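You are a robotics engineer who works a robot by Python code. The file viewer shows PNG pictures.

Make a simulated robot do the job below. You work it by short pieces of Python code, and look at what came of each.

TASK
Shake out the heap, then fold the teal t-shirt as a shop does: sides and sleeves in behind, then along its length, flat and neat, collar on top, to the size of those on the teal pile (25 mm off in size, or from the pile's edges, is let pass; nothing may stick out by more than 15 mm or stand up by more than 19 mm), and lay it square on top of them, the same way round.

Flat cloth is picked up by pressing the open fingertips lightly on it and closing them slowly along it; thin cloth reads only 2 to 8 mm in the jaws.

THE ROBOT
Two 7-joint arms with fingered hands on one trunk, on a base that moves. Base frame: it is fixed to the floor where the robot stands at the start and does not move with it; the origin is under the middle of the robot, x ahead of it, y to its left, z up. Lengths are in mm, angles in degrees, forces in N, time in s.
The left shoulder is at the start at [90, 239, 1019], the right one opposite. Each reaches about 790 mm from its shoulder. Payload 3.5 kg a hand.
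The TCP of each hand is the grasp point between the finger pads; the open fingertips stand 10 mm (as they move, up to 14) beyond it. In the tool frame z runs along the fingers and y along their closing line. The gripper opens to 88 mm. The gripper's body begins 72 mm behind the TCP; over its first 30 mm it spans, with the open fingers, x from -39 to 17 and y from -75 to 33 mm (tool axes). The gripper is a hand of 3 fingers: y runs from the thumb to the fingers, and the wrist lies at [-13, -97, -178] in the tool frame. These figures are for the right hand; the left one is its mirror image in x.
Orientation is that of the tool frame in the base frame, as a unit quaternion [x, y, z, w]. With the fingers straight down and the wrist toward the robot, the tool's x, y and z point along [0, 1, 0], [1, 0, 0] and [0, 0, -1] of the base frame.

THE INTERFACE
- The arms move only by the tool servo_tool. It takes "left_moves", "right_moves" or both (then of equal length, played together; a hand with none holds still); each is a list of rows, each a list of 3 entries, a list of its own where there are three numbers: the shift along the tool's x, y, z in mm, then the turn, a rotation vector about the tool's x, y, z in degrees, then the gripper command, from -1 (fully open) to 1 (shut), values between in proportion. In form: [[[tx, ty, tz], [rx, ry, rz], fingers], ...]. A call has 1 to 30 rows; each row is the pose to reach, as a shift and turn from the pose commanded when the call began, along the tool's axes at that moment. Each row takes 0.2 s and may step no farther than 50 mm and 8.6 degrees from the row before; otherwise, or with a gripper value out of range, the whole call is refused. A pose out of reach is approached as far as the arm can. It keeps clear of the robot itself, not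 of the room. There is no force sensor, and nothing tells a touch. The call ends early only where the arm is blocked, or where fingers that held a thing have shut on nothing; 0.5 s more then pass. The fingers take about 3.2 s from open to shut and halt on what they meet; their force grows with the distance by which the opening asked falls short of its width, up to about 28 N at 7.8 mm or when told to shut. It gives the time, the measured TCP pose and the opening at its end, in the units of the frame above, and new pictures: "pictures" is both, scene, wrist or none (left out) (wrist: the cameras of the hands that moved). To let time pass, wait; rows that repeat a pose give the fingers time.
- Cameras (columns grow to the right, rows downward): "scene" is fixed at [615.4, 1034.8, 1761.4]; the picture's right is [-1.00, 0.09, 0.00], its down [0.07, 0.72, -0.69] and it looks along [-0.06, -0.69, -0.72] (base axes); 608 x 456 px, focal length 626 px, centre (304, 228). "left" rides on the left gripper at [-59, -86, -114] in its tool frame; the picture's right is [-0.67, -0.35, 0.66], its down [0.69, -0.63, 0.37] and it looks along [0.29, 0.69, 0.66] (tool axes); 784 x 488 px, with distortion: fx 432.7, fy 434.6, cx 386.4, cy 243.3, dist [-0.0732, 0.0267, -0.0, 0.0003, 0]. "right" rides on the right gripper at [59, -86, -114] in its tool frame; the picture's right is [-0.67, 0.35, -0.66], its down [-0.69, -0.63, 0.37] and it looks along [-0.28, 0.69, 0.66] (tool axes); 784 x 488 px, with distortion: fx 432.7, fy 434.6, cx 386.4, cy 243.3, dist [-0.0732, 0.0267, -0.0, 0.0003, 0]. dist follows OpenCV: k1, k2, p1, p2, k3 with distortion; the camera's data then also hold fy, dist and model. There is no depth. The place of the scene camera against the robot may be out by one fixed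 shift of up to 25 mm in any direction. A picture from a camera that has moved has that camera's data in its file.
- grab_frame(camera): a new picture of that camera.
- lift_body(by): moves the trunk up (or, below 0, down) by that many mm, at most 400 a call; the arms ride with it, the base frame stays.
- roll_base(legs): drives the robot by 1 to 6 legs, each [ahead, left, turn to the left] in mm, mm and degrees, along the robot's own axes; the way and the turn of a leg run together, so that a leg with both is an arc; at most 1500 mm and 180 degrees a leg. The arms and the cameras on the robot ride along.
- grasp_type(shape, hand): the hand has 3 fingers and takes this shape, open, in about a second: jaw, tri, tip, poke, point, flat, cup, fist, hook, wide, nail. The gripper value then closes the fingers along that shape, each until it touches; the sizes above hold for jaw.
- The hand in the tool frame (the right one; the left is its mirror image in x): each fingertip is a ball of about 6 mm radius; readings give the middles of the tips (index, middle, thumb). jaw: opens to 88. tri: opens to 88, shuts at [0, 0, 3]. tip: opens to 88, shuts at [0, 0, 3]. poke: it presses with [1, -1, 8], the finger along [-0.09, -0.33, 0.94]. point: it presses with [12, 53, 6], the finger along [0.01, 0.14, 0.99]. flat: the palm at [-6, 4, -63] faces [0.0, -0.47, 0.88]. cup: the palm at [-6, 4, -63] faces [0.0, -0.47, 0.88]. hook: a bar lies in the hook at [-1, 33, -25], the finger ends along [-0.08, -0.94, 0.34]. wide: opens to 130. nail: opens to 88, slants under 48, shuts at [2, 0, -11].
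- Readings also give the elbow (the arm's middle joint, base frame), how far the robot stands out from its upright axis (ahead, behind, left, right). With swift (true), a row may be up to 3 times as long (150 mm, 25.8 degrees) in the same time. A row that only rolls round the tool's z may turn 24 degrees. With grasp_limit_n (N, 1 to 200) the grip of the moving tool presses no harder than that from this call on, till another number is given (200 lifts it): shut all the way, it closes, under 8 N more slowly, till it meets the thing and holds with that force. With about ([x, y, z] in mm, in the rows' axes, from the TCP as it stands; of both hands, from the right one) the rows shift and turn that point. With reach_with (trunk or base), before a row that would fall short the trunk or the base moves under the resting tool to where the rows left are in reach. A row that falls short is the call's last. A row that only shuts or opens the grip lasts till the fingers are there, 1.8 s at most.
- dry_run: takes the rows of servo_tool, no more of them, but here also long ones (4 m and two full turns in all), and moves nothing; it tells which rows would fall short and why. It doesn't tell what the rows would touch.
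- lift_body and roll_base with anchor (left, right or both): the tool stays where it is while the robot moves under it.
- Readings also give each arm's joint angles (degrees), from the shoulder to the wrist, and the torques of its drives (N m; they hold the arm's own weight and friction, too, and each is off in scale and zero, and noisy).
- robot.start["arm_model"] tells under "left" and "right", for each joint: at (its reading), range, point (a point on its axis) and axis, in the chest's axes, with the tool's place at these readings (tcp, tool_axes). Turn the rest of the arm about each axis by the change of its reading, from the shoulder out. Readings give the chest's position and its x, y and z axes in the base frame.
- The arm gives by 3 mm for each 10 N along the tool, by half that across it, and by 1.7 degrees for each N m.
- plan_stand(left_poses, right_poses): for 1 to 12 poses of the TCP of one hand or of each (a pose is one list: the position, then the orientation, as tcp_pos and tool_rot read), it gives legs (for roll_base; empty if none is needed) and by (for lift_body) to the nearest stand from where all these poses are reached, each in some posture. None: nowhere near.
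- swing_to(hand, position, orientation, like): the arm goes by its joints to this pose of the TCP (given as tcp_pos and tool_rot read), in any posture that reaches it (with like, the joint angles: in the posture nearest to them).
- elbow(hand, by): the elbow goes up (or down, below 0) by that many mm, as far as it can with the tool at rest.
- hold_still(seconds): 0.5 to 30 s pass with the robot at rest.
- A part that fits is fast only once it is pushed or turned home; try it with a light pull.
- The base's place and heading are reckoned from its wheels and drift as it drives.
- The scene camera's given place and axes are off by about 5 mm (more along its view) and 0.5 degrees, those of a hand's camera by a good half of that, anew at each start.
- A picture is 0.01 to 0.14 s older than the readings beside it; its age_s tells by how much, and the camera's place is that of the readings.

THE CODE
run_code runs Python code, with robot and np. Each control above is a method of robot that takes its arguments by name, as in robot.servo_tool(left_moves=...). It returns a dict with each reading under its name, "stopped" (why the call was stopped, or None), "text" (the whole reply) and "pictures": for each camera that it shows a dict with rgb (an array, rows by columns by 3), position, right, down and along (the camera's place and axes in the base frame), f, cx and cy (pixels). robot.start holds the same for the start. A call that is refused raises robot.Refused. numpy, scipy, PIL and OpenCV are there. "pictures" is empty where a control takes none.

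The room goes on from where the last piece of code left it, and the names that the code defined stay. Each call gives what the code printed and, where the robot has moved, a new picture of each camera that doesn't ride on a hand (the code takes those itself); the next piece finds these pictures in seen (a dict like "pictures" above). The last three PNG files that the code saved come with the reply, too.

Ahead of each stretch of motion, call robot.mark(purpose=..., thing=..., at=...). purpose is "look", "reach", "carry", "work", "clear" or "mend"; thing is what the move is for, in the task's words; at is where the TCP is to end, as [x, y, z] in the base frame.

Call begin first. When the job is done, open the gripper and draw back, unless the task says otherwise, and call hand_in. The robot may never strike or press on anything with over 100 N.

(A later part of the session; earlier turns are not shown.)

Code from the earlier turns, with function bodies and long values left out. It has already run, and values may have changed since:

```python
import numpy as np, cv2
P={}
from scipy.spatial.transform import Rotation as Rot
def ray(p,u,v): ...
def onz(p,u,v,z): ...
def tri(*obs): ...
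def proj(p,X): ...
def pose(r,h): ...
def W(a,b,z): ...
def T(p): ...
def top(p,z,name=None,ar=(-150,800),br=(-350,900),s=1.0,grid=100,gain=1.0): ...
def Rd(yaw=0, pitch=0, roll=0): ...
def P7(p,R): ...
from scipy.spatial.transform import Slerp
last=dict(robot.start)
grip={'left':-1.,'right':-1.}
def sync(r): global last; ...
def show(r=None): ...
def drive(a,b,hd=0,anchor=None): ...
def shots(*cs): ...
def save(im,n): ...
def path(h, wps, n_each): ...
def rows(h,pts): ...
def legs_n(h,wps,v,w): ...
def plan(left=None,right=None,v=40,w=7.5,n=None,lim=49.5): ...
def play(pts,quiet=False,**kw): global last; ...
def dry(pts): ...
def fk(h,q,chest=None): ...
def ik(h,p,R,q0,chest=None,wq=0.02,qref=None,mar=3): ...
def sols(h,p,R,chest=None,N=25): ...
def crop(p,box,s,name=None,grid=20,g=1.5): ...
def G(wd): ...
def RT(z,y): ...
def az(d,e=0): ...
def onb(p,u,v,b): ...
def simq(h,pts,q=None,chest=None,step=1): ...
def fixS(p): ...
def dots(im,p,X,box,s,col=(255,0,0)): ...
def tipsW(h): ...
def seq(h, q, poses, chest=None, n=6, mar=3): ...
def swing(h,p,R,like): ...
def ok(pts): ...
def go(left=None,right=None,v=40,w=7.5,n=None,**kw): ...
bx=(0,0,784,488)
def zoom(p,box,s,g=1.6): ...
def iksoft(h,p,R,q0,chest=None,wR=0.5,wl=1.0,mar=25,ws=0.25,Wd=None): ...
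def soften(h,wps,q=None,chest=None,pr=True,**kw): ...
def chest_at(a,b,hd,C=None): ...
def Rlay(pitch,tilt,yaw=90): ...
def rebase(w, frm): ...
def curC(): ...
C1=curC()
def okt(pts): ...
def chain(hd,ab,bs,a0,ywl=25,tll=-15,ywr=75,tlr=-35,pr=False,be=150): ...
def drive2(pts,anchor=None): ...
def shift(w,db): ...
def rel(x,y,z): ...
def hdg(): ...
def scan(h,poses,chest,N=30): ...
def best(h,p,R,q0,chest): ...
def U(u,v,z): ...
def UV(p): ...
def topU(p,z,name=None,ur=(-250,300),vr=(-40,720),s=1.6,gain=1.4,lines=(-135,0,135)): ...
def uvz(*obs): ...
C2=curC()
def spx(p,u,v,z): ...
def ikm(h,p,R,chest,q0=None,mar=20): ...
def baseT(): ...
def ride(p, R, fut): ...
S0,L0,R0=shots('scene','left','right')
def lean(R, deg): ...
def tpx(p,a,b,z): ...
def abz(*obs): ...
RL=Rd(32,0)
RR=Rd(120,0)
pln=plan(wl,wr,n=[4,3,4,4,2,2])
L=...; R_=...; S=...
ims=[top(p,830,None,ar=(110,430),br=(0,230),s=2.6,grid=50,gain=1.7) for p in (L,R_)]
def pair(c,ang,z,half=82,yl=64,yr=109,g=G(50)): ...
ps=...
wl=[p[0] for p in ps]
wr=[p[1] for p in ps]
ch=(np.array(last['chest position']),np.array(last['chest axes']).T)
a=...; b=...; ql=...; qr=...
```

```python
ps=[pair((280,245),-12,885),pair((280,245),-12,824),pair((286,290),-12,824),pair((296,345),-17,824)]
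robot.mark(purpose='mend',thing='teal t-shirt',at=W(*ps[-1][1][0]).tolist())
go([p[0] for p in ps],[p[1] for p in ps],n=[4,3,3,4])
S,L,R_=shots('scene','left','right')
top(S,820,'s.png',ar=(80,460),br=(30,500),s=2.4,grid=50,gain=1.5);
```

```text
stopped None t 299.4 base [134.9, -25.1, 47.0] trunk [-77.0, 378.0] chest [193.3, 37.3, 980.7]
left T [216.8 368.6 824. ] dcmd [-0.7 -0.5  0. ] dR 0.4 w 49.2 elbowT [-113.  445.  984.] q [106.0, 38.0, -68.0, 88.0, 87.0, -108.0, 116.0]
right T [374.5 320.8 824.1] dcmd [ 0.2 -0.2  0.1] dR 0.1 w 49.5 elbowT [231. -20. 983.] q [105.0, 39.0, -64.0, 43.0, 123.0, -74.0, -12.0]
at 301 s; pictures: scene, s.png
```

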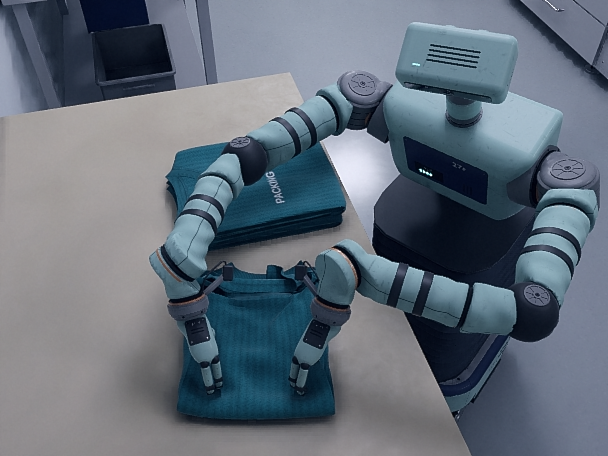

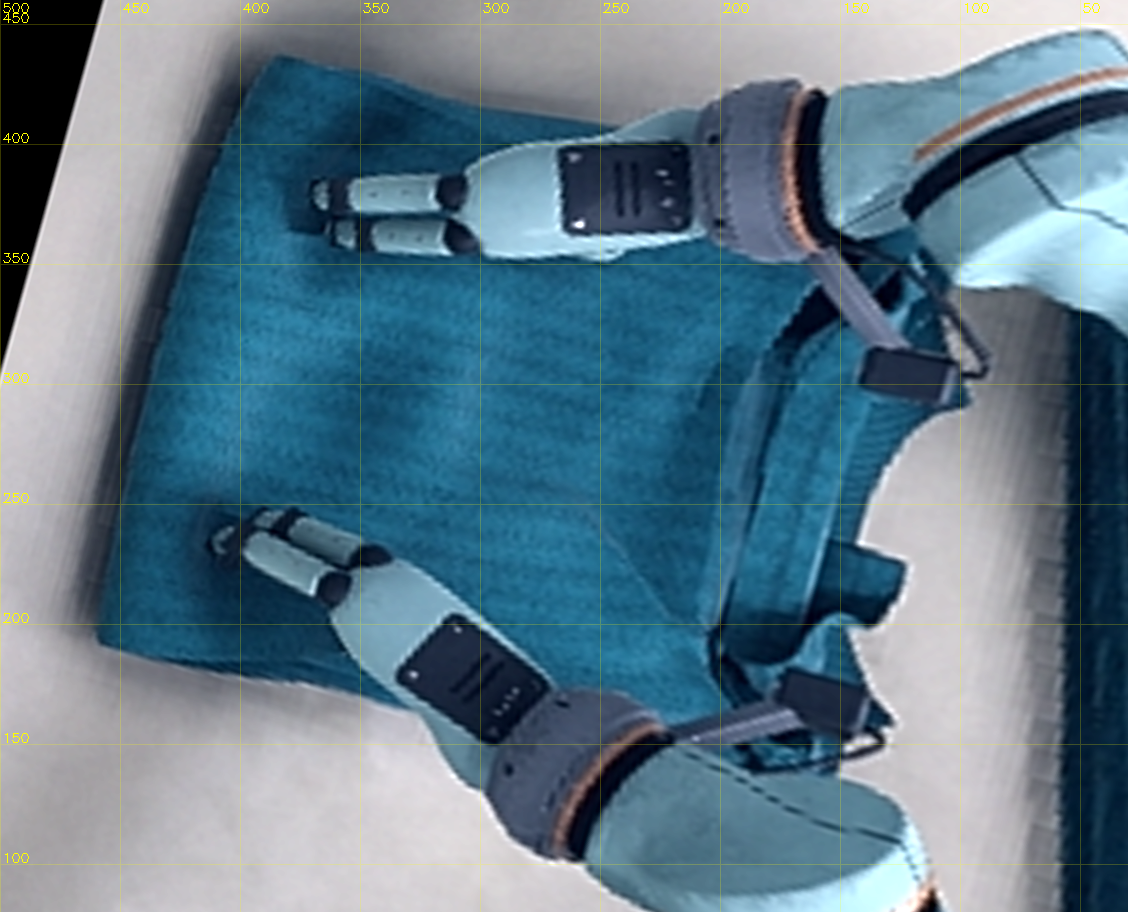

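```python
ps=[pair((303,358),-38,824),pair((306,350),-62,824),pair((304,336),-88,824)]
wl=[p[0] for p in ps];wr=[p[1] for p in ps]
pln=plan(wl,wr,n=[4,4,5]);t=okt(pln);print(t)
if t=='OK':
    robot.mark(purpose='work',thing='teal t-shirt',at=W(*ps[-1][1][0]).tolist())
    play(pln)
    S,L,R_=shots('scene','left','right')
    top(S,815,'s.png',ar=(-60,460),br=(100,560),s=2.1,grid=50,gain=1.5);
```

```text
OK
stopped None t 305.7 base [134.9, -25.1, 47.0] trunk [-77.0, 378.0] chest [193.3, 37.5, 980.5]
left T [303.4 418.5 823.8] dcmd [ 2.1  0.9 -0.2] dR 0.3 w 49.2 elbowT [-53. 366. 984.] q [109.0, 19.0, -43.0, 20.0, 107.0, -82.0, -19.0]
right T [306.2 253.6 824.3] dcmd [-0.6 -0.6  0.3] dR 0.3 w 50.1 elbowT [ 239.  -77. 1068.] q [121.0, 54.0, -95.0, 96.0, 92.0, -86.0, 116.0]
at 307 s; pictures: scene, s.png
```

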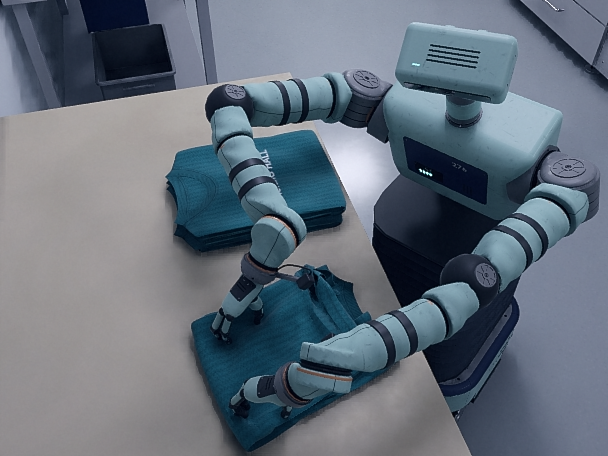

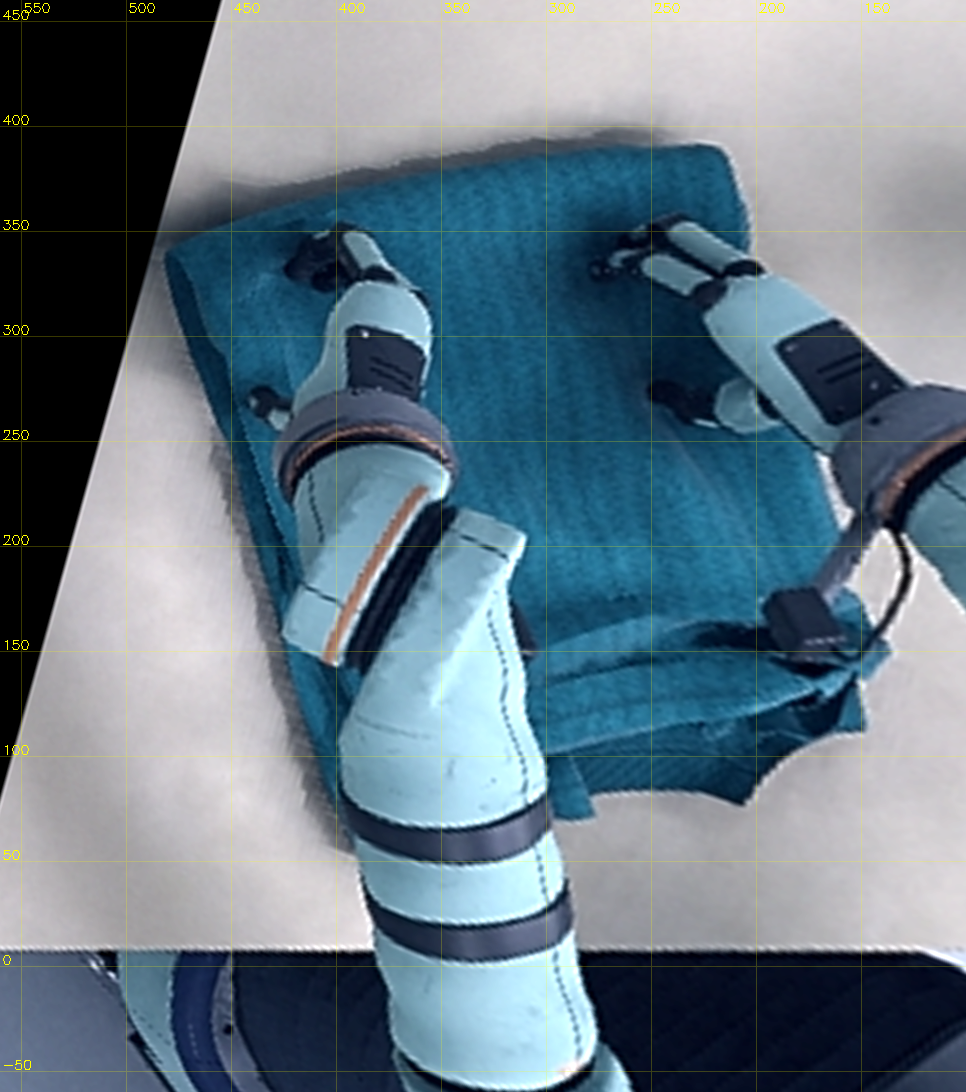

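```python
def chain(h,poses,ch,q0,n=4):
    q=np.array(q0,float);out=[];p0,R0=poses[0]
    q,e,m,_=ikm(h,p0,R0,ch,q)
    out.append((q.round().astype(int).tolist(),round(e),round(m)))
    for p,R in poses[1:]:
        sl=Slerp([0,1],Rot.concatenate([R0,R]));worst=0;mm=999
        for t in np.linspace(0,1,n+1)[1:]:
            q,e,m,pts=ikm(h,np.array(p0)+(np.array(p)-np.array(p0))*t,sl(t),ch,q);worst=max(worst,e);mm=min(mm,m)
        out.append((q.round().astype(int).tolist(),round(worst),round(mm),'elb',T(pts[3]).round().astype(int).tolist()));p0,R0=p,R
    return out
for ab in (-440,-500,-560):
  for Cn,C in (('C2',C2),('C1',C1)):
    ch=chest_at(ab,320,0,C);print(ab,Cn)
    poses=[((170,230,830),Rd(10,0)),((30,230,825),Rd(10,0)),((-60,225,850),Rd(10,45)),((-20,225,812),Rd(10,80)),((100,225,1050),Rd(10,20))]
    for o in chain('right',poses,ch,[115,70,-85,100,105,-80,60]): print('   ',o)
```

```text
-440 C2
    ([115, 61, -86, 109, 87, -78, 95], 0, 35)
    ([116, 66, -84, 139, 89, -95, 124], 0, 5, 'elb', [-52, -81, 1059])
    ([170, 25, -119, 144, 94, -93, 172], 117, 0, 'elb', [-138, 164, 1244])
    ([69, 48, -107, 139, -27, -145, 148], 135, 0, 'elb', [-86, -71, 821])
    ([100, -23, 25, 122, 34, -164, 48], 49, 0, 'elb', [-78, 283, 904])
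-440 C1
    ([85, 43, -88, 86, 66, -60, 86], 0, 58)
    ([77, 52, -86, 119, 57, -83, 113], 0, 25, 'elb', [-106, -71, 1087])
    ([53, 48, -100, 137, -5, -122, 142], 0, 6, 'elb', [-170, -89, 975])
    ([31, 37, -84, 99, -61, -106, 153], 0, 15, 'elb', [-251, -66, 891])
    ([64, 40, -31, 122, 68, -117, 91], 0, 10, 'elb', [-111, -44, 1024])
-500 C2
    ([114, 55, -86, 93, 88, -73, 82], 0, 51)
    ([116, 65, -86, 127, 86, -86, 111], 0, 17, 'elb', [-110, -77, 1059])
    ([-3, -23, -38, 144, -28, -49, 10], 54, 0, 'elb', [-469, 211, 711])
    ([-3, -4, -21, 130, 5, 10, -23], 33, 0, 'elb', [-478, 109, 683])
    ([102, -18, 30, 111, 31, -153, 42], 3, 0, 'elb', [-119, 264, 917])
-500 C1
    ([92, 35, -97, 65, 78, -47, 71], 0, 50)
    ([89, 49, -97, 106, 59, -66, 107], 0, 38, 'elb', [-146, -44, 1130])
    ([68, 48, -106, 130, 4, -117, 152], 0, 14, 'elb', [-184, -72, 1032])
    ([33, 35, -76, 91, -65, -94, 154], 0, 18, 'elb', [-301, -53, 889])
    ([78, 51, -49, 109, 65, -92, 88], 0, 21, 'elb', [-160, -66, 1105])
-560 C2
    ([113, 48, -85, 74, 92, -68, 68], 0, 57)
    ([116, 62, -88, 114, 85, -78, 99], 0, 30, 'elb', [-161, -64, 1055])
    ([18, -23, -17, 144, 1, -70, 5], 18, 0, 'elb', [-438, 210, 694])
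    ([9, -7, -13, 122, -11, 7, -4], 1, 0, 'elb', [-478, 124, 671])
    ([98, -3, 20, 97, 41, -142, 48], 0, 10, 'elb', [-142, 198, 913])
-560 C1
    ([89, 19, -88, 29, 95, -45, 38], 0, 27)
    ([89, 45, -94, 91, 63, -59, 93], 0, 52, 'elb', [-198, -24, 1121])
    ([71, 49, -102, 121, 2, -102, 147], 0, 23, 'elb', [-237, -72, 1047])
    ([33, 30, -66, 81, -74, -82, 155], 0, 17, 'elb', [-353, -29, 882])
    ([82, 47, -53, 93, 63, -80, 77], 0, 33, 'elb', [-207, -43, 1116])
at 307 s; pictures: none, as the robot has not moved
```

```python
top(P['scene'] if isinstance(P,dict) and 'scene' in P else P,0,'s.png',ar=(-1500,100),br=(-1200,900),s=0.5,grid=200,gain=1.2)
print(T(onz(S,565,47,0)).round(),T(onz(S,607,80,0)).round(),T(onz(S,607,450,0)).round(),T(onz(S,607,250,0)).round())
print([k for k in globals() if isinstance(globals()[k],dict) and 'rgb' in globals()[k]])
print(robot.start['pictures'].keys())
```

```text
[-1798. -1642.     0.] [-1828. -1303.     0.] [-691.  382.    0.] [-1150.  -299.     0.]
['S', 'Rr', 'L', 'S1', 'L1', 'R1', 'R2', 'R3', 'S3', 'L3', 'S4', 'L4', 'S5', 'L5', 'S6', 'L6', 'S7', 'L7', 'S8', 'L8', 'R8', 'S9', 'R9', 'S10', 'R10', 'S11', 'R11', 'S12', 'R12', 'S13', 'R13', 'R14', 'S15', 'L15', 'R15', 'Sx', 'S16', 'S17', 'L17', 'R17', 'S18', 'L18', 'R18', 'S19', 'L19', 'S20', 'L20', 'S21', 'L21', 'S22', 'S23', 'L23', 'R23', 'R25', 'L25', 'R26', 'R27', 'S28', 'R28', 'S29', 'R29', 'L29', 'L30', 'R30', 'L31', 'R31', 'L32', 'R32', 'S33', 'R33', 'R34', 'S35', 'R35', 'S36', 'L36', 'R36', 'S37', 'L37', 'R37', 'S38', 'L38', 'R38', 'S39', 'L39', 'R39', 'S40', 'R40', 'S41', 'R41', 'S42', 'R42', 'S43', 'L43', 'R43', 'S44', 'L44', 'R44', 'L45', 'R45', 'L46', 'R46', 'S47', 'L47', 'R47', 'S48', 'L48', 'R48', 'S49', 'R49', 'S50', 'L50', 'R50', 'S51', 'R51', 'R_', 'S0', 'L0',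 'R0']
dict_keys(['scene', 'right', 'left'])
at 307 s; pictures: s.png
```

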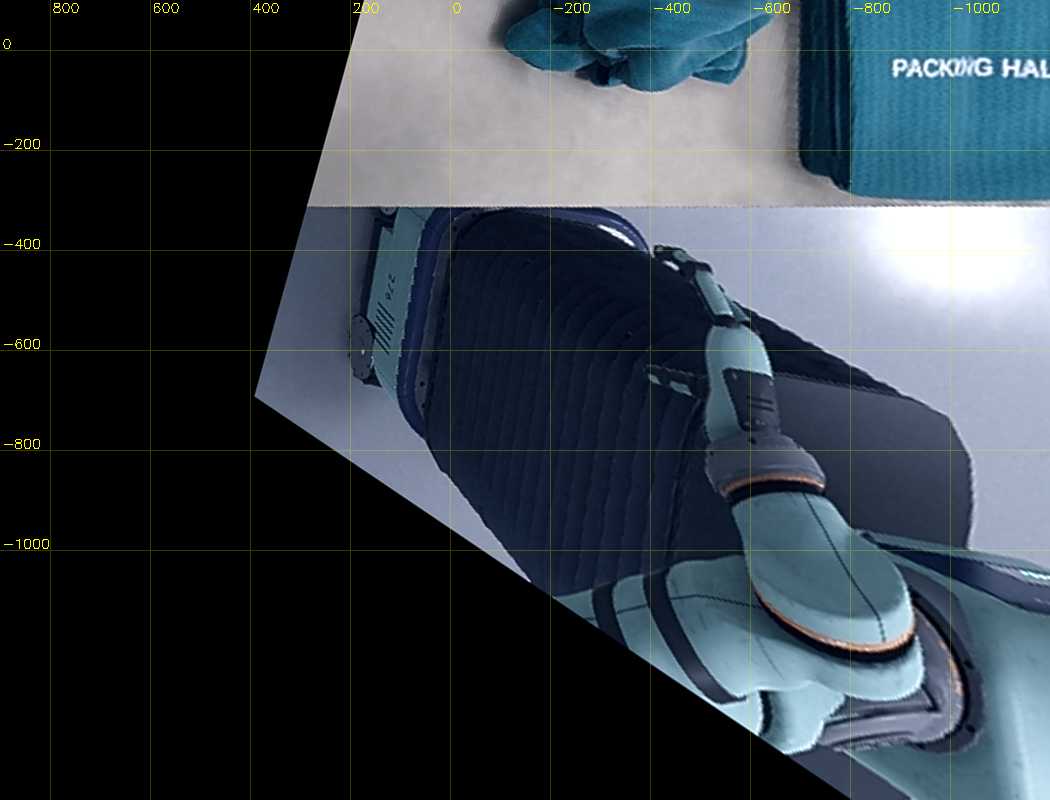

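```python
B2=(-510,300,0)
pl_,Rl_=ride((105,378,915),Rd(0,5),B2);pr_,Rr_=ride((150,200,915),Rd(24,5),B2)
print(np.round(pl_),np.round(pr_))
wl=[((301,417,870),Rd(-22,0),G(46)),(pl_,Rl_,G(24))];wr=[((305,254,870),Rd(23,0),G(46)),(pr_,Rr_,G(24))]
pln=plan(wl,wr,n=[2,8]);t=okt(pln);print(t)
if t=='OK':
    robot.mark(purpose='reach',thing='teal t-shirt',at=W(150,200,915).tolist())
    play(pln)
    r=robot.lift_body(by=130,anchor='both');sync(r);show(r)
    drive2([B2])
    S,L,R_=shots('scene','left','right')
    top(S,815,'s.png',ar=(-60,460),br=(100,560),s=2.1,grid=50,gain=1.5)
    crop(R_,bx,1.5,'r.png',grid=50,g=1.4)
    crop(L,bx,1.5,'l.png',grid=50,g=1.4)
```

```text
[148. 383. 915.] [291. 268. 915.]
OK
stopped None t 310.0 base [134.9, -25.1, 47.0] trunk [-77.0, 378.0] chest [192.8, 36.8, 981.5]
left T [147.5 381.8 915.7] dcmd [-0.6 -1.6  0.7] dR 0.2 w 23.4 elbowT [-184.  488. 1042.] q [112.0, 56.0, -66.0, 108.0, 96.0, -107.0, 110.0]
right T [290.8 267.  915. ] dcmd [-0.3 -1.   0. ] dR 0.2 w 24.3 elbowT [ 246. -128. 1070.] q [118.0, 63.0, -79.0, 97.0, 97.0, -69.0, 62.0]
stopped None t 312.7 base [134.9, -25.1, 47.0] trunk [-207.0, 248.0] chest [150.4, -7.9, 1129.2]
left T [146.9 381.7 914.8] dcmd [0. 0. 0.] dR 0.0 w 23.4 elbowT [-212.  444. 1116.] q [86.0, 44.0, -75.0, 94.0, 69.0, -85.0, 102.0]
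right T [290.5 267.6 914.5] dcmd [0. 0. 0.] dR 0.0 w 24.3 elbowT [ 201. -116. 1151.] q [93.0, 48.0, -87.0, 80.0, 81.0, -47.0, 54.0]
stopped None t 315.4 base [-141.4, 288.3, 9.0] trunk [-207.0, 247.0] chest [-117.3, 289.0, 1129.2]
left T [101.4 374.1 915.7] dcmd [0. 0. 0.] dR 0.0 w 23.4 elbowT [-146.  645. 1116.] q [86.0, 44.0, -74.0, 94.0, 69.0, -85.0, 102.0]
right T [144.6 196.8 914.8] dcmd [0. 0. 0.] dR 0.0 w 24.3 elbowT [-161.  -51. 1151.] q [94.0, 48.0, -87.0, 80.0, 81.0, -47.0, 54.0]
base T [-513.7  308.6    0. ]
at 315 s; pictures: scene, s.png, r.png, l.png
```

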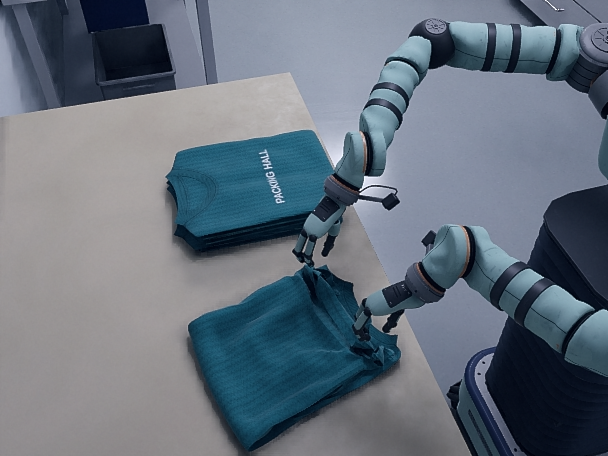

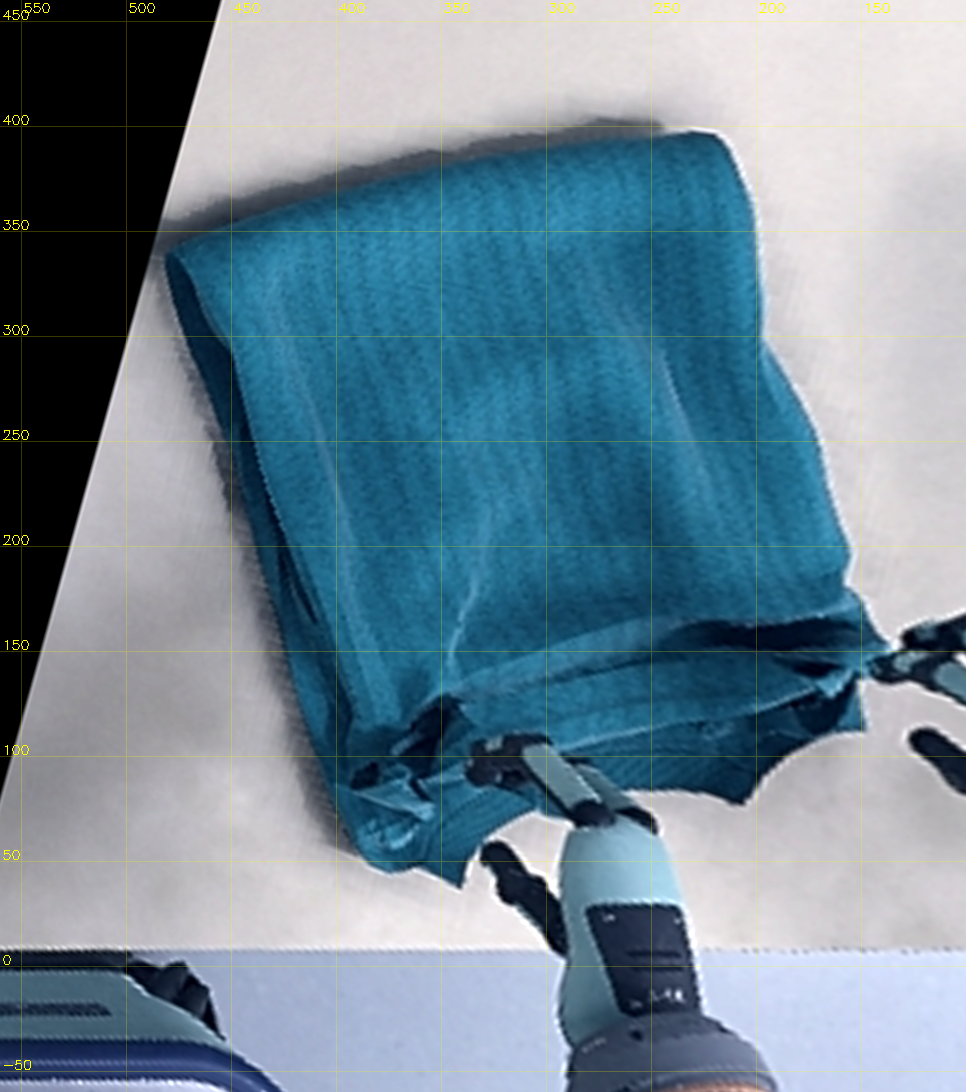

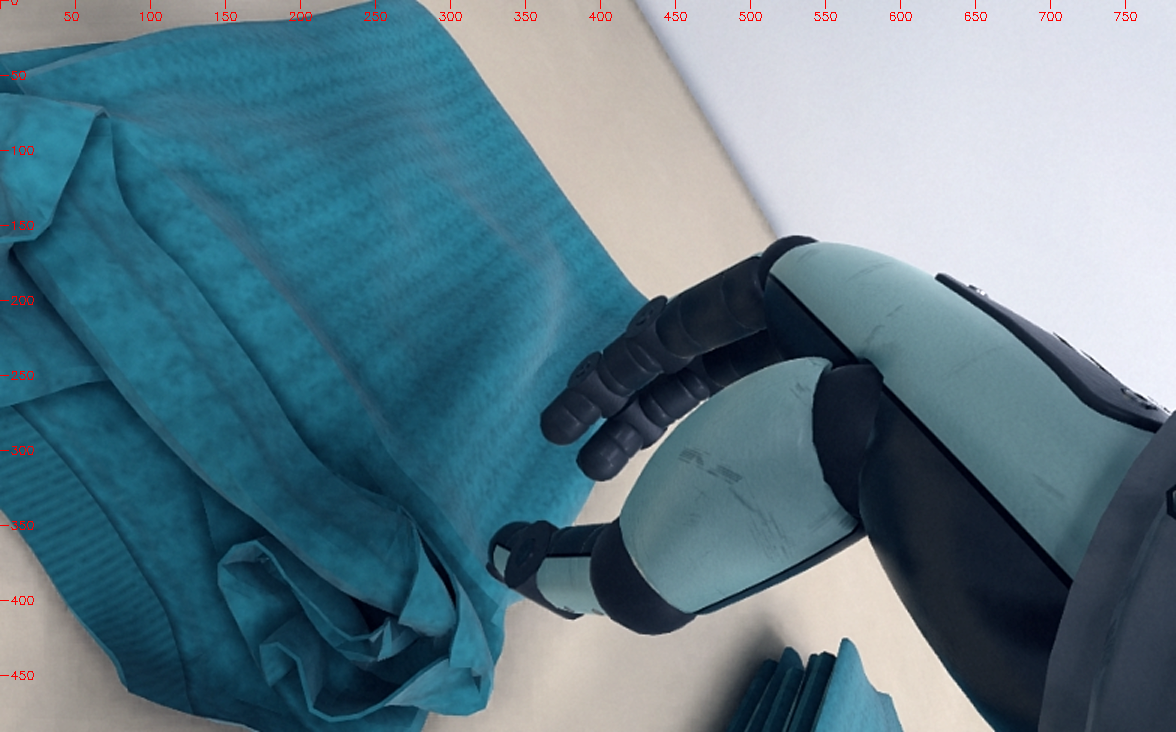

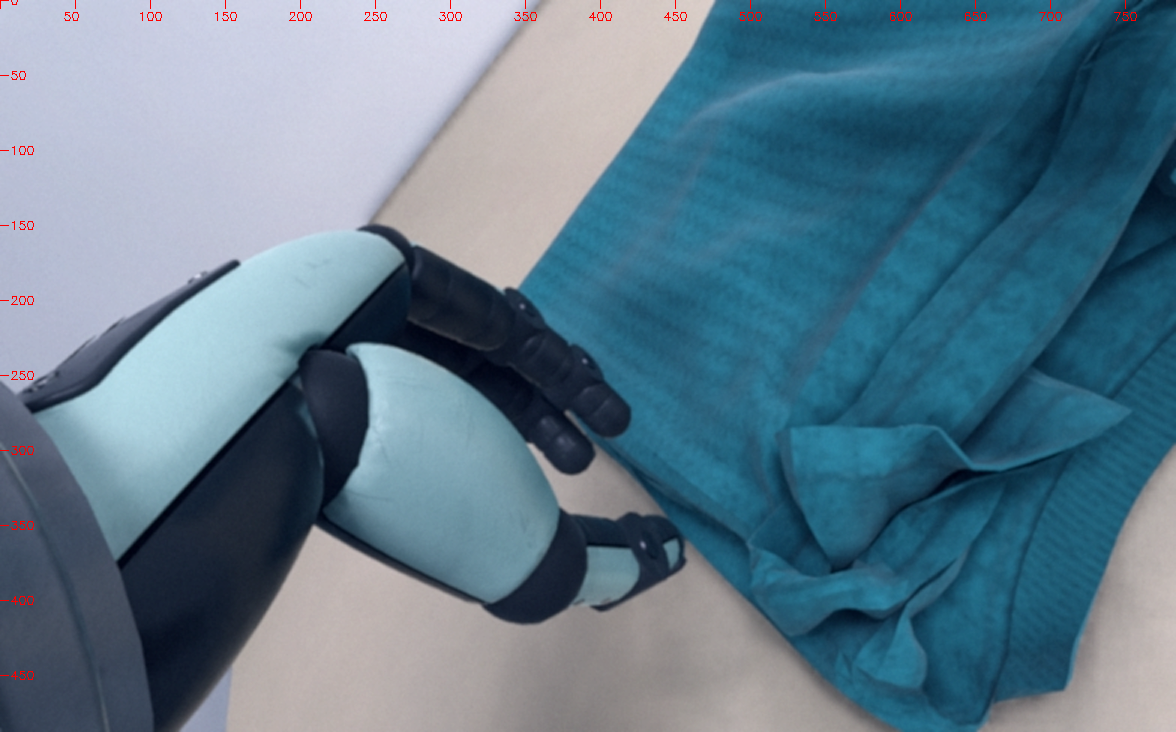

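```python
im=crop(S,(270,215,430,385),6,None,grid=10,g=1.8)
for h in('left','right'):
    p,R=pose(last,h)
    for t in last[h+'_fingertips']:
        q=proj(S,(p+R.apply(t))[None])[0];cv2.circle(im,(int((q[0]-270+.5)*6),int((q[1]-215+.5)*6)),18,(255,0,0),1)
save(im,'s.png')
ims=[top(p,830,None,ar=(20,260),br=(120,440),s=2.3,grid=50,gain=1.7) for p in (L,R_)]
save(np.hstack(ims),'l.png')
print('near panel corner',abz((L,790/1.5,428/1.5),(R_,104/1.5,112/1.5)))
print('near panel root',abz((L,1032/1.5,369/1.5),(R_,102/1.5,380/1.5)))
print('fin',abz((L,965/1.5,468/1.5),(R_,12/1.5,243/1.5)))
```

```text
near panel corner ([119.0, 341.0, 861.0], [0.8, 0.8])
near panel root ([102.0, 282.0, 825.0], [0.2, 0.2])
fin ([89.0, 315.0, 842.0], [3.4, 3.4])
at 315 s; pictures: s.png, l.png
```

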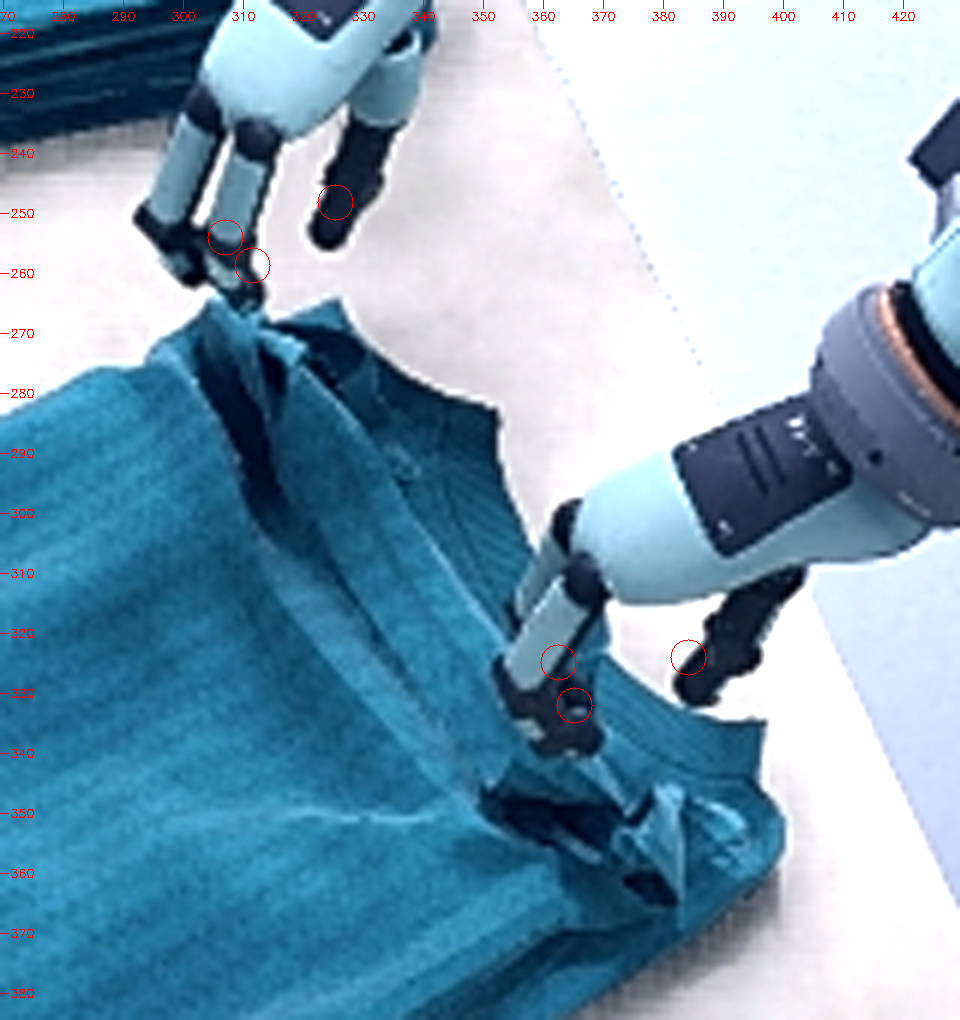

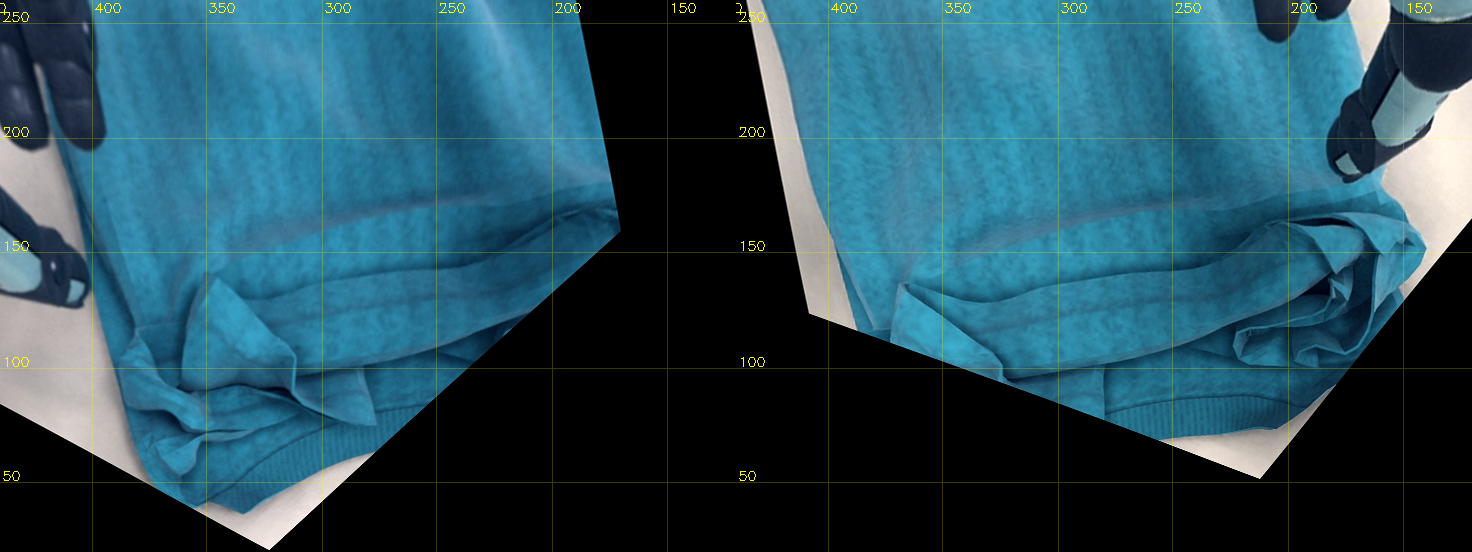

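```python
def hmap(p,q,ar,br,zs,s=1.0,win=21,sh=(0,0)):
    # plane sweep; q may be shifted across the baseline by sh (a,b)
    best=None
    def prep(im):
        g=im[...,1:].astype(np.float32).mean(2);m=g>3
        g=np.log(g+5);h=cv2.GaussianBlur(g,(0,0),0.9*s)-cv2.GaussianBlur(g,(0,0),4*s);return np.clip(h,-.03,.03),m
    sc=[]
    for z in zs:
        A,ma=prep(top(p,z,None,ar,br,s,0));B,mb=prep(top(q,z,None,(ar[0]+sh[0],ar[1]+sh[0]),(br[0]+sh[1],br[1]+sh[1]),s,0))
        f=lambda x:cv2.GaussianBlur(x,(0,0),win*s/3)
        n=f(A*B)/np.sqrt(f(A*A)*f(B*B)+1e-12);n[cv2.erode((ma&mb).astype(np.uint8),np.ones((9,9)))==0]=-1;sc.append(n)
    sc=np.array(sc);return np.array(zs)[sc.argmax(0)],sc.max(0)
zs=np.arange(798,866,1.5)
for sa in (-4,-2,0,2,4):
    Z,C=hmap(L,R_,(60,380),(160,440),zs,sh=(sa,0));print(sa,C[C>-1].mean().round(3))
```

```text
-4 0.526
-2 0.619
0 0.614
2 0.529
4 0.494
at 315 s; pictures: none, as the robot has not moved
```

```python
def showH(Z,C,ar,br,name,z0=801.6,s=2.2,cmin=0.55,hi=60):
    H=np.clip((Z-z0)/hi,0,1);im=cv2.applyColorMap((H*255).astype(np.uint8),cv2.COLORMAP_TURBO)[...,::-1].copy();im[C<cmin]=30
    im=cv2.resize(im,None,fx=s,fy=s,interpolation=cv2.INTER_NEAREST)
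    for a in range(int(ar[0])//25*25+25,int(ar[1]),25):
        for b in range(int(br[0])//25*25+25,int(br[1]),25):
            i,j=int(ar[1]-a),int(br[1]-b)
            if C[i,j]>cmin: cv2.putText(im,str(int(round(Z[i,j]-z0))),(int(j*s)-9,int(i*s)+5),0,.45,(0,0,0),1,cv2.LINE_AA)
    for a in range(int(ar[0])//50*50+50,int(ar[1]),50): cv2.putText(im,str(a),(2,int((ar[1]-a)*s)+4),0,.45,(255,255,255),1)
    for b in range(int(br[0])//50*50+50,int(br[1]),50): cv2.putText(im,str(b),(int((br[1]-b)*s)-12,12),0,.45,(255,255,255),1)
    save(im,name)
Z,C=hmap(L,R_,(20,420),(120,490),zs,sh=(-1,0))
showH(Z,C,(20,420),(120,490),'s.png',s=2.6)
```

```text
at 315 s; pictures: s.png
```

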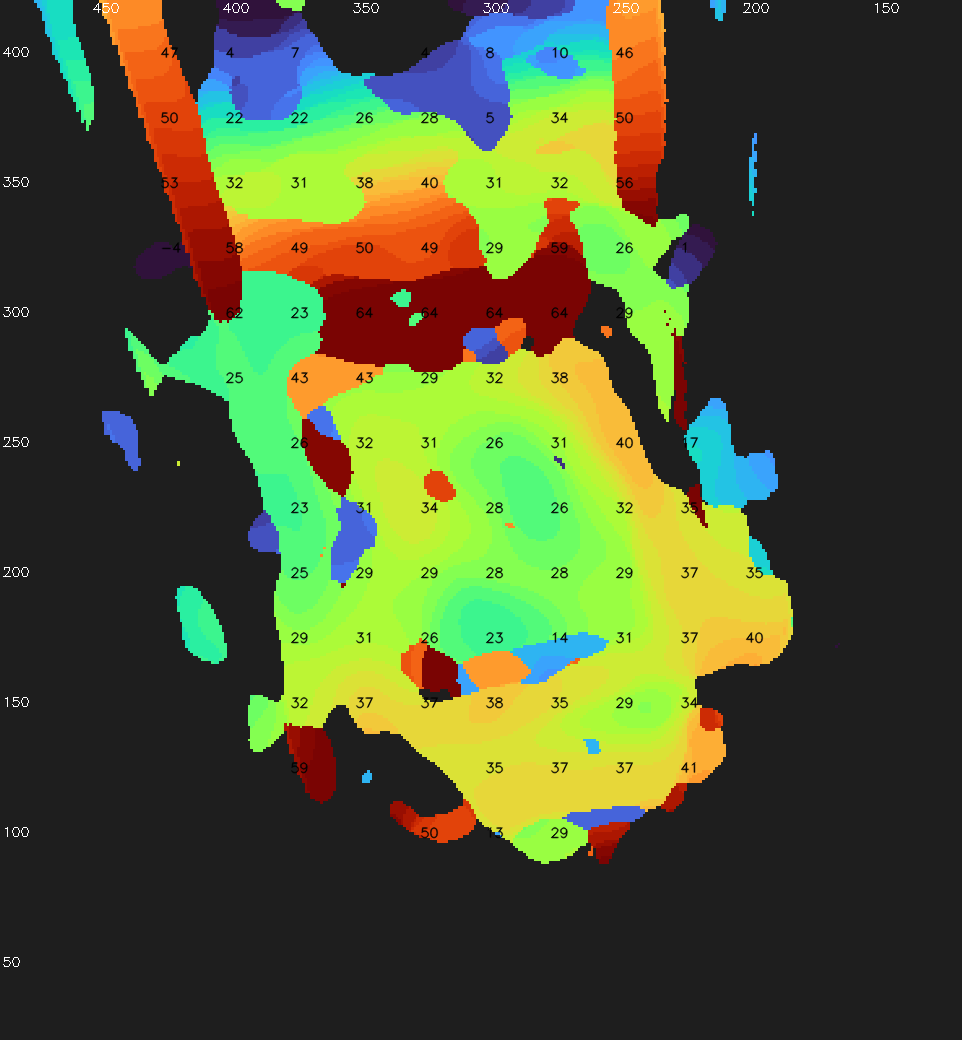

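```python
robot.mark(purpose='mend',thing='teal t-shirt',at=W(183,199,826).tolist())
for h in('left','right'):
    r=robot.grasp_type(shape='wide',hand=h);sync(r);grip[h]=-1
    print(h,r[h+'_fingertips'],r[h+'_gripper_width'])
Gw=lambda w: float(np.clip(1-2*w/130,-1,1))
wl=[((155,369,885),Rd(15,0),Gw(20))];wr=[((183,199,885),Rd(15,0),Gw(20))]
print(okt(plan(wl,wr)))
print(okt(plan(wl+[((155,369,826),Rd(15,-6),Gw(20))],wr+[((183,199,826),Rd(15,-6),Gw(20))])))
```

```text
left [[-4.3, 69.1, -10.7], [9.3, 67.9, -8.7], [1.8, -70.9, -10.9]] 128.4
right [[4.5, 70.9, -11.4], [-9.3, 68.8, -10.3], [-0.5, -69.0, -10.2]] 126.9
OK
OK
at 317 s; pictures: scene
```

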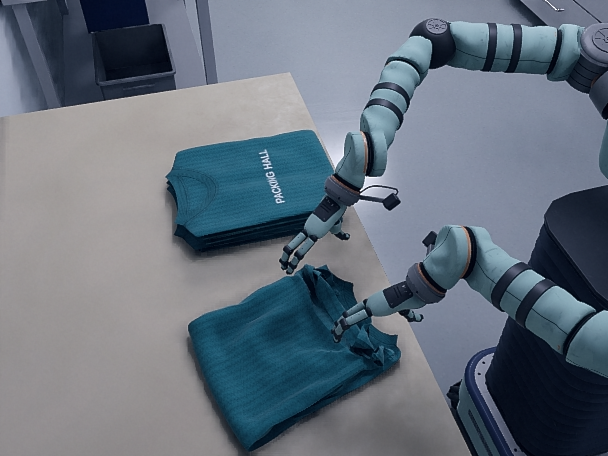

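```python
RA=Rd(15,-6)
tipsW=[]
for f,wd in((0.35,100),(0.7,62),(1,20)):
    pl_=np.array([101,374,915])*(1-f)+np.array([155,369,888])*f;pr_=np.array([145,197,915])*(1-f)+np.array([183,199,888])*f
    r=go([(tuple(pl_),Rd(15*f,5-11*f),Gw(wd))],[(tuple(pr_),Rd(24-9*f,5-11*f),Gw(wd))],n=[5],quiet=True)
    for h in('left','right'): print(h,r[h+'_fingertips'],r[h+'_gripper_width']);tipsW.append((h,r[h+'_gripper_width'],r[h+'_fingertips']))
S,L,R_=shots('scene','left','right')
crop(R_,bx,1.5,'r.png',grid=50,g=1.4)
crop(L,bx,1.5,'l.png',grid=50,g=1.4);
```

```text
left [[-4.4, 55.6, -1.0], [9.3, 56.2, 0.5], [0.3, -56.1, -1.7]] 98.4
right [[4.3, 52.9, -0.1], [-9.2, 55.0, -0.2], [0.3, -52.8, -1.3]] 100.5
left [[-4.9, 36.9, 3.4], [9.7, 37.1, 3.0], [0.0, -37.4, 3.0]] 66.0
right [[4.8, 37.0, 3.5], [-8.8, 36.8, 3.4], [-0.5, -39.9, 3.2]] 66.6
left [[-5.7, 15.3, 4.2], [8.8, 16.6, 3.3], [1.0, -16.3, 2.4]] 21.9
right [[5.0, 16.0, 2.6], [-8.9, 16.9, 3.5], [-0.1, -16.1, 1.8]] 23.4
at 322 s; pictures: scene, r.png, l.png
```

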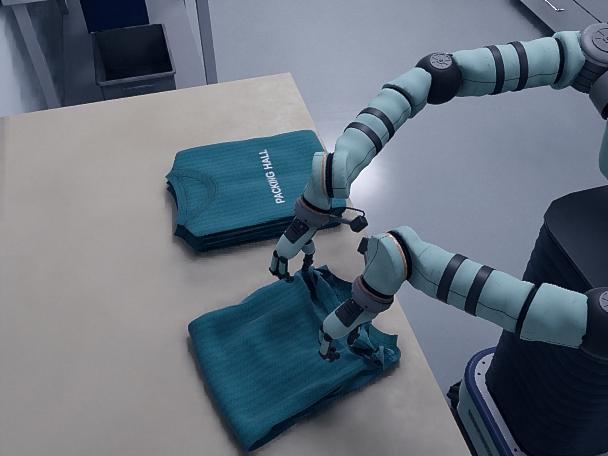

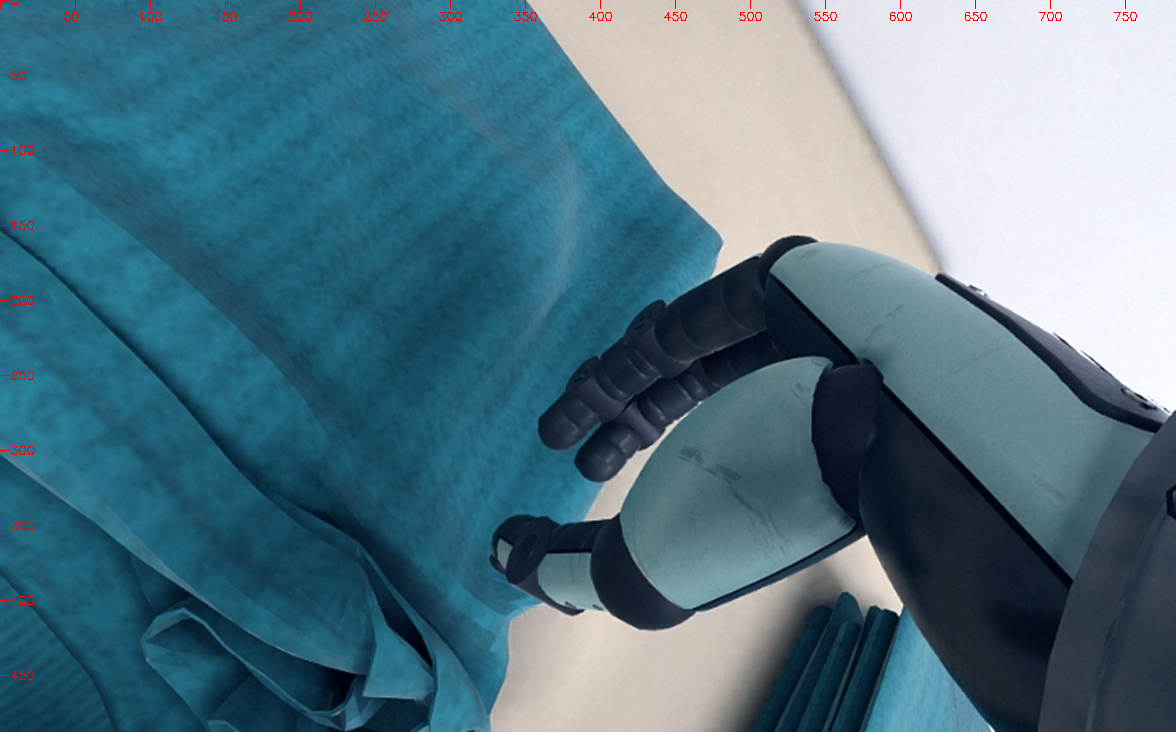

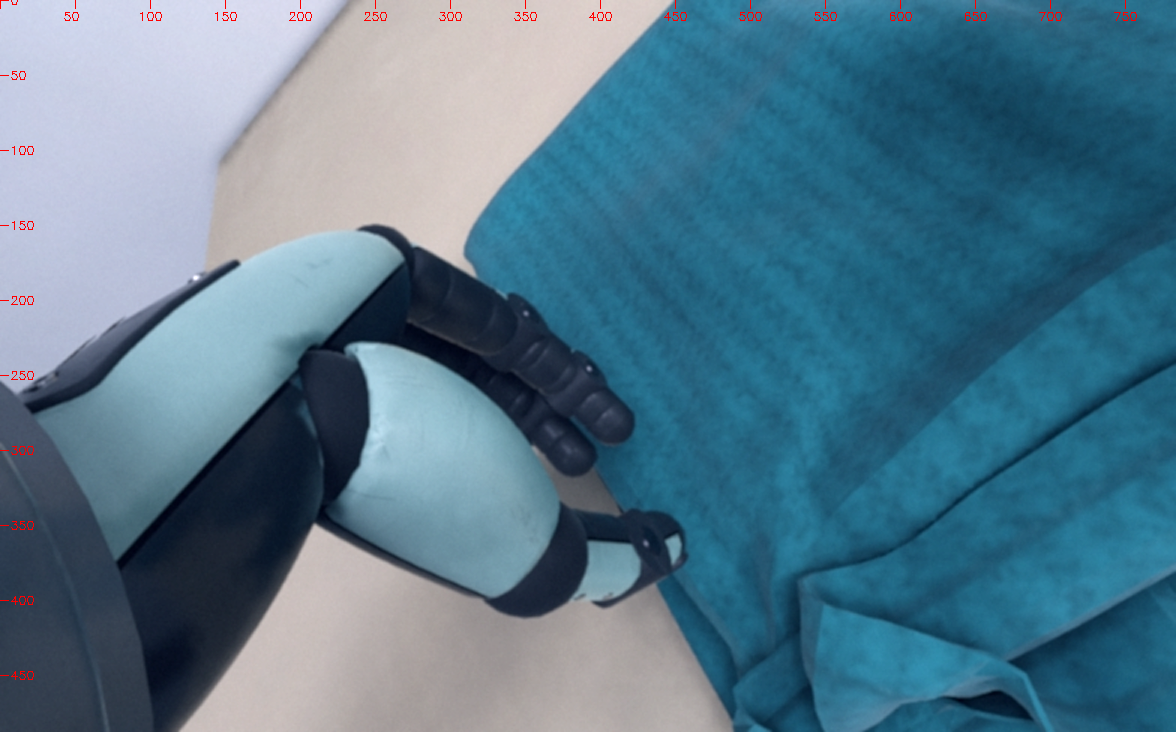

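```python
def tipz(w): return np.interp(w,[0,62,85,100,115,130],[3,3,1.5,-0.7,-5,-11])
def spreadpose(F,zt,w,yaw):
    y=w/2+5.5;pt=-np.degrees(np.arcsin((zt-F[2])/(2*y)));R=Rd(yaw,pt)
    p=T(W(*F)-R.apply([0,y,tipz(w)]));return (tuple(p),R,Gw(w))
FL=np.array([171,371,822.]);FR=np.array([199,205,822.])
def mv(F,c0,c1,ang): return np.r_[Rot.from_euler('z',ang,degrees=True).apply(np.r_[F[:2]-c0,0])[:2]+c1,F[2]]
c0=(FL+FR)[:2]/2;c1=np.array([138,312.])
FL2=mv(FL,c0,c1,-16);FR2=mv(FR,c0,c1,-16);print(FL2,FR2)
wl=[spreadpose(FL,829,20,15),spreadpose(FL2,829,20,-1)];wr=[spreadpose(FR,829,20,15),spreadpose(FR2,829,20,-1)]
pln=plan(wl,wr,n=[4,6]);t=okt(pln);print(t)
if t=='OK':
    play(pln)
    S,L,R_=shots('scene','left','right')
    top(S,815,'s.png',ar=(-60,400),br=(100,520),s=2.2,grid=50,gain=1.5)
    crop(R_,bx,1.5,'r.png',grid=50,g=1.4)
    crop(L,bx,1.5,'l.png',grid=50,g=1.4)
```

```text
[147.42023679 395.64364374 822.        ] [128.57976321 228.35635626 822.        ]
OK
stopped None t 325.1 base [-141.4, 288.3, 9.0] trunk [-207.0, 247.0] chest [-118.0, 290.8, 1129.8]
left T [134.6 396.8 828.1] dcmd [ 1.4  1.2 -0.3] dR 0.4 w 18.9 elbowT [-139.  596. 1073.] q [82.0, 32.0, -71.0, 62.0, 83.0, -77.0, 74.0]
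right T [114.3 228.9 827.4] dcmd [ 0.1  0.3 -1. ] dR 0.1 w 20.4 elbowT [-140.   26. 1117.] q [92.0, 31.0, -92.0, 65.0, 92.0, -67.0, 80.0]
at 326 s; pictures: scene, s.png, r.png, l.png
```

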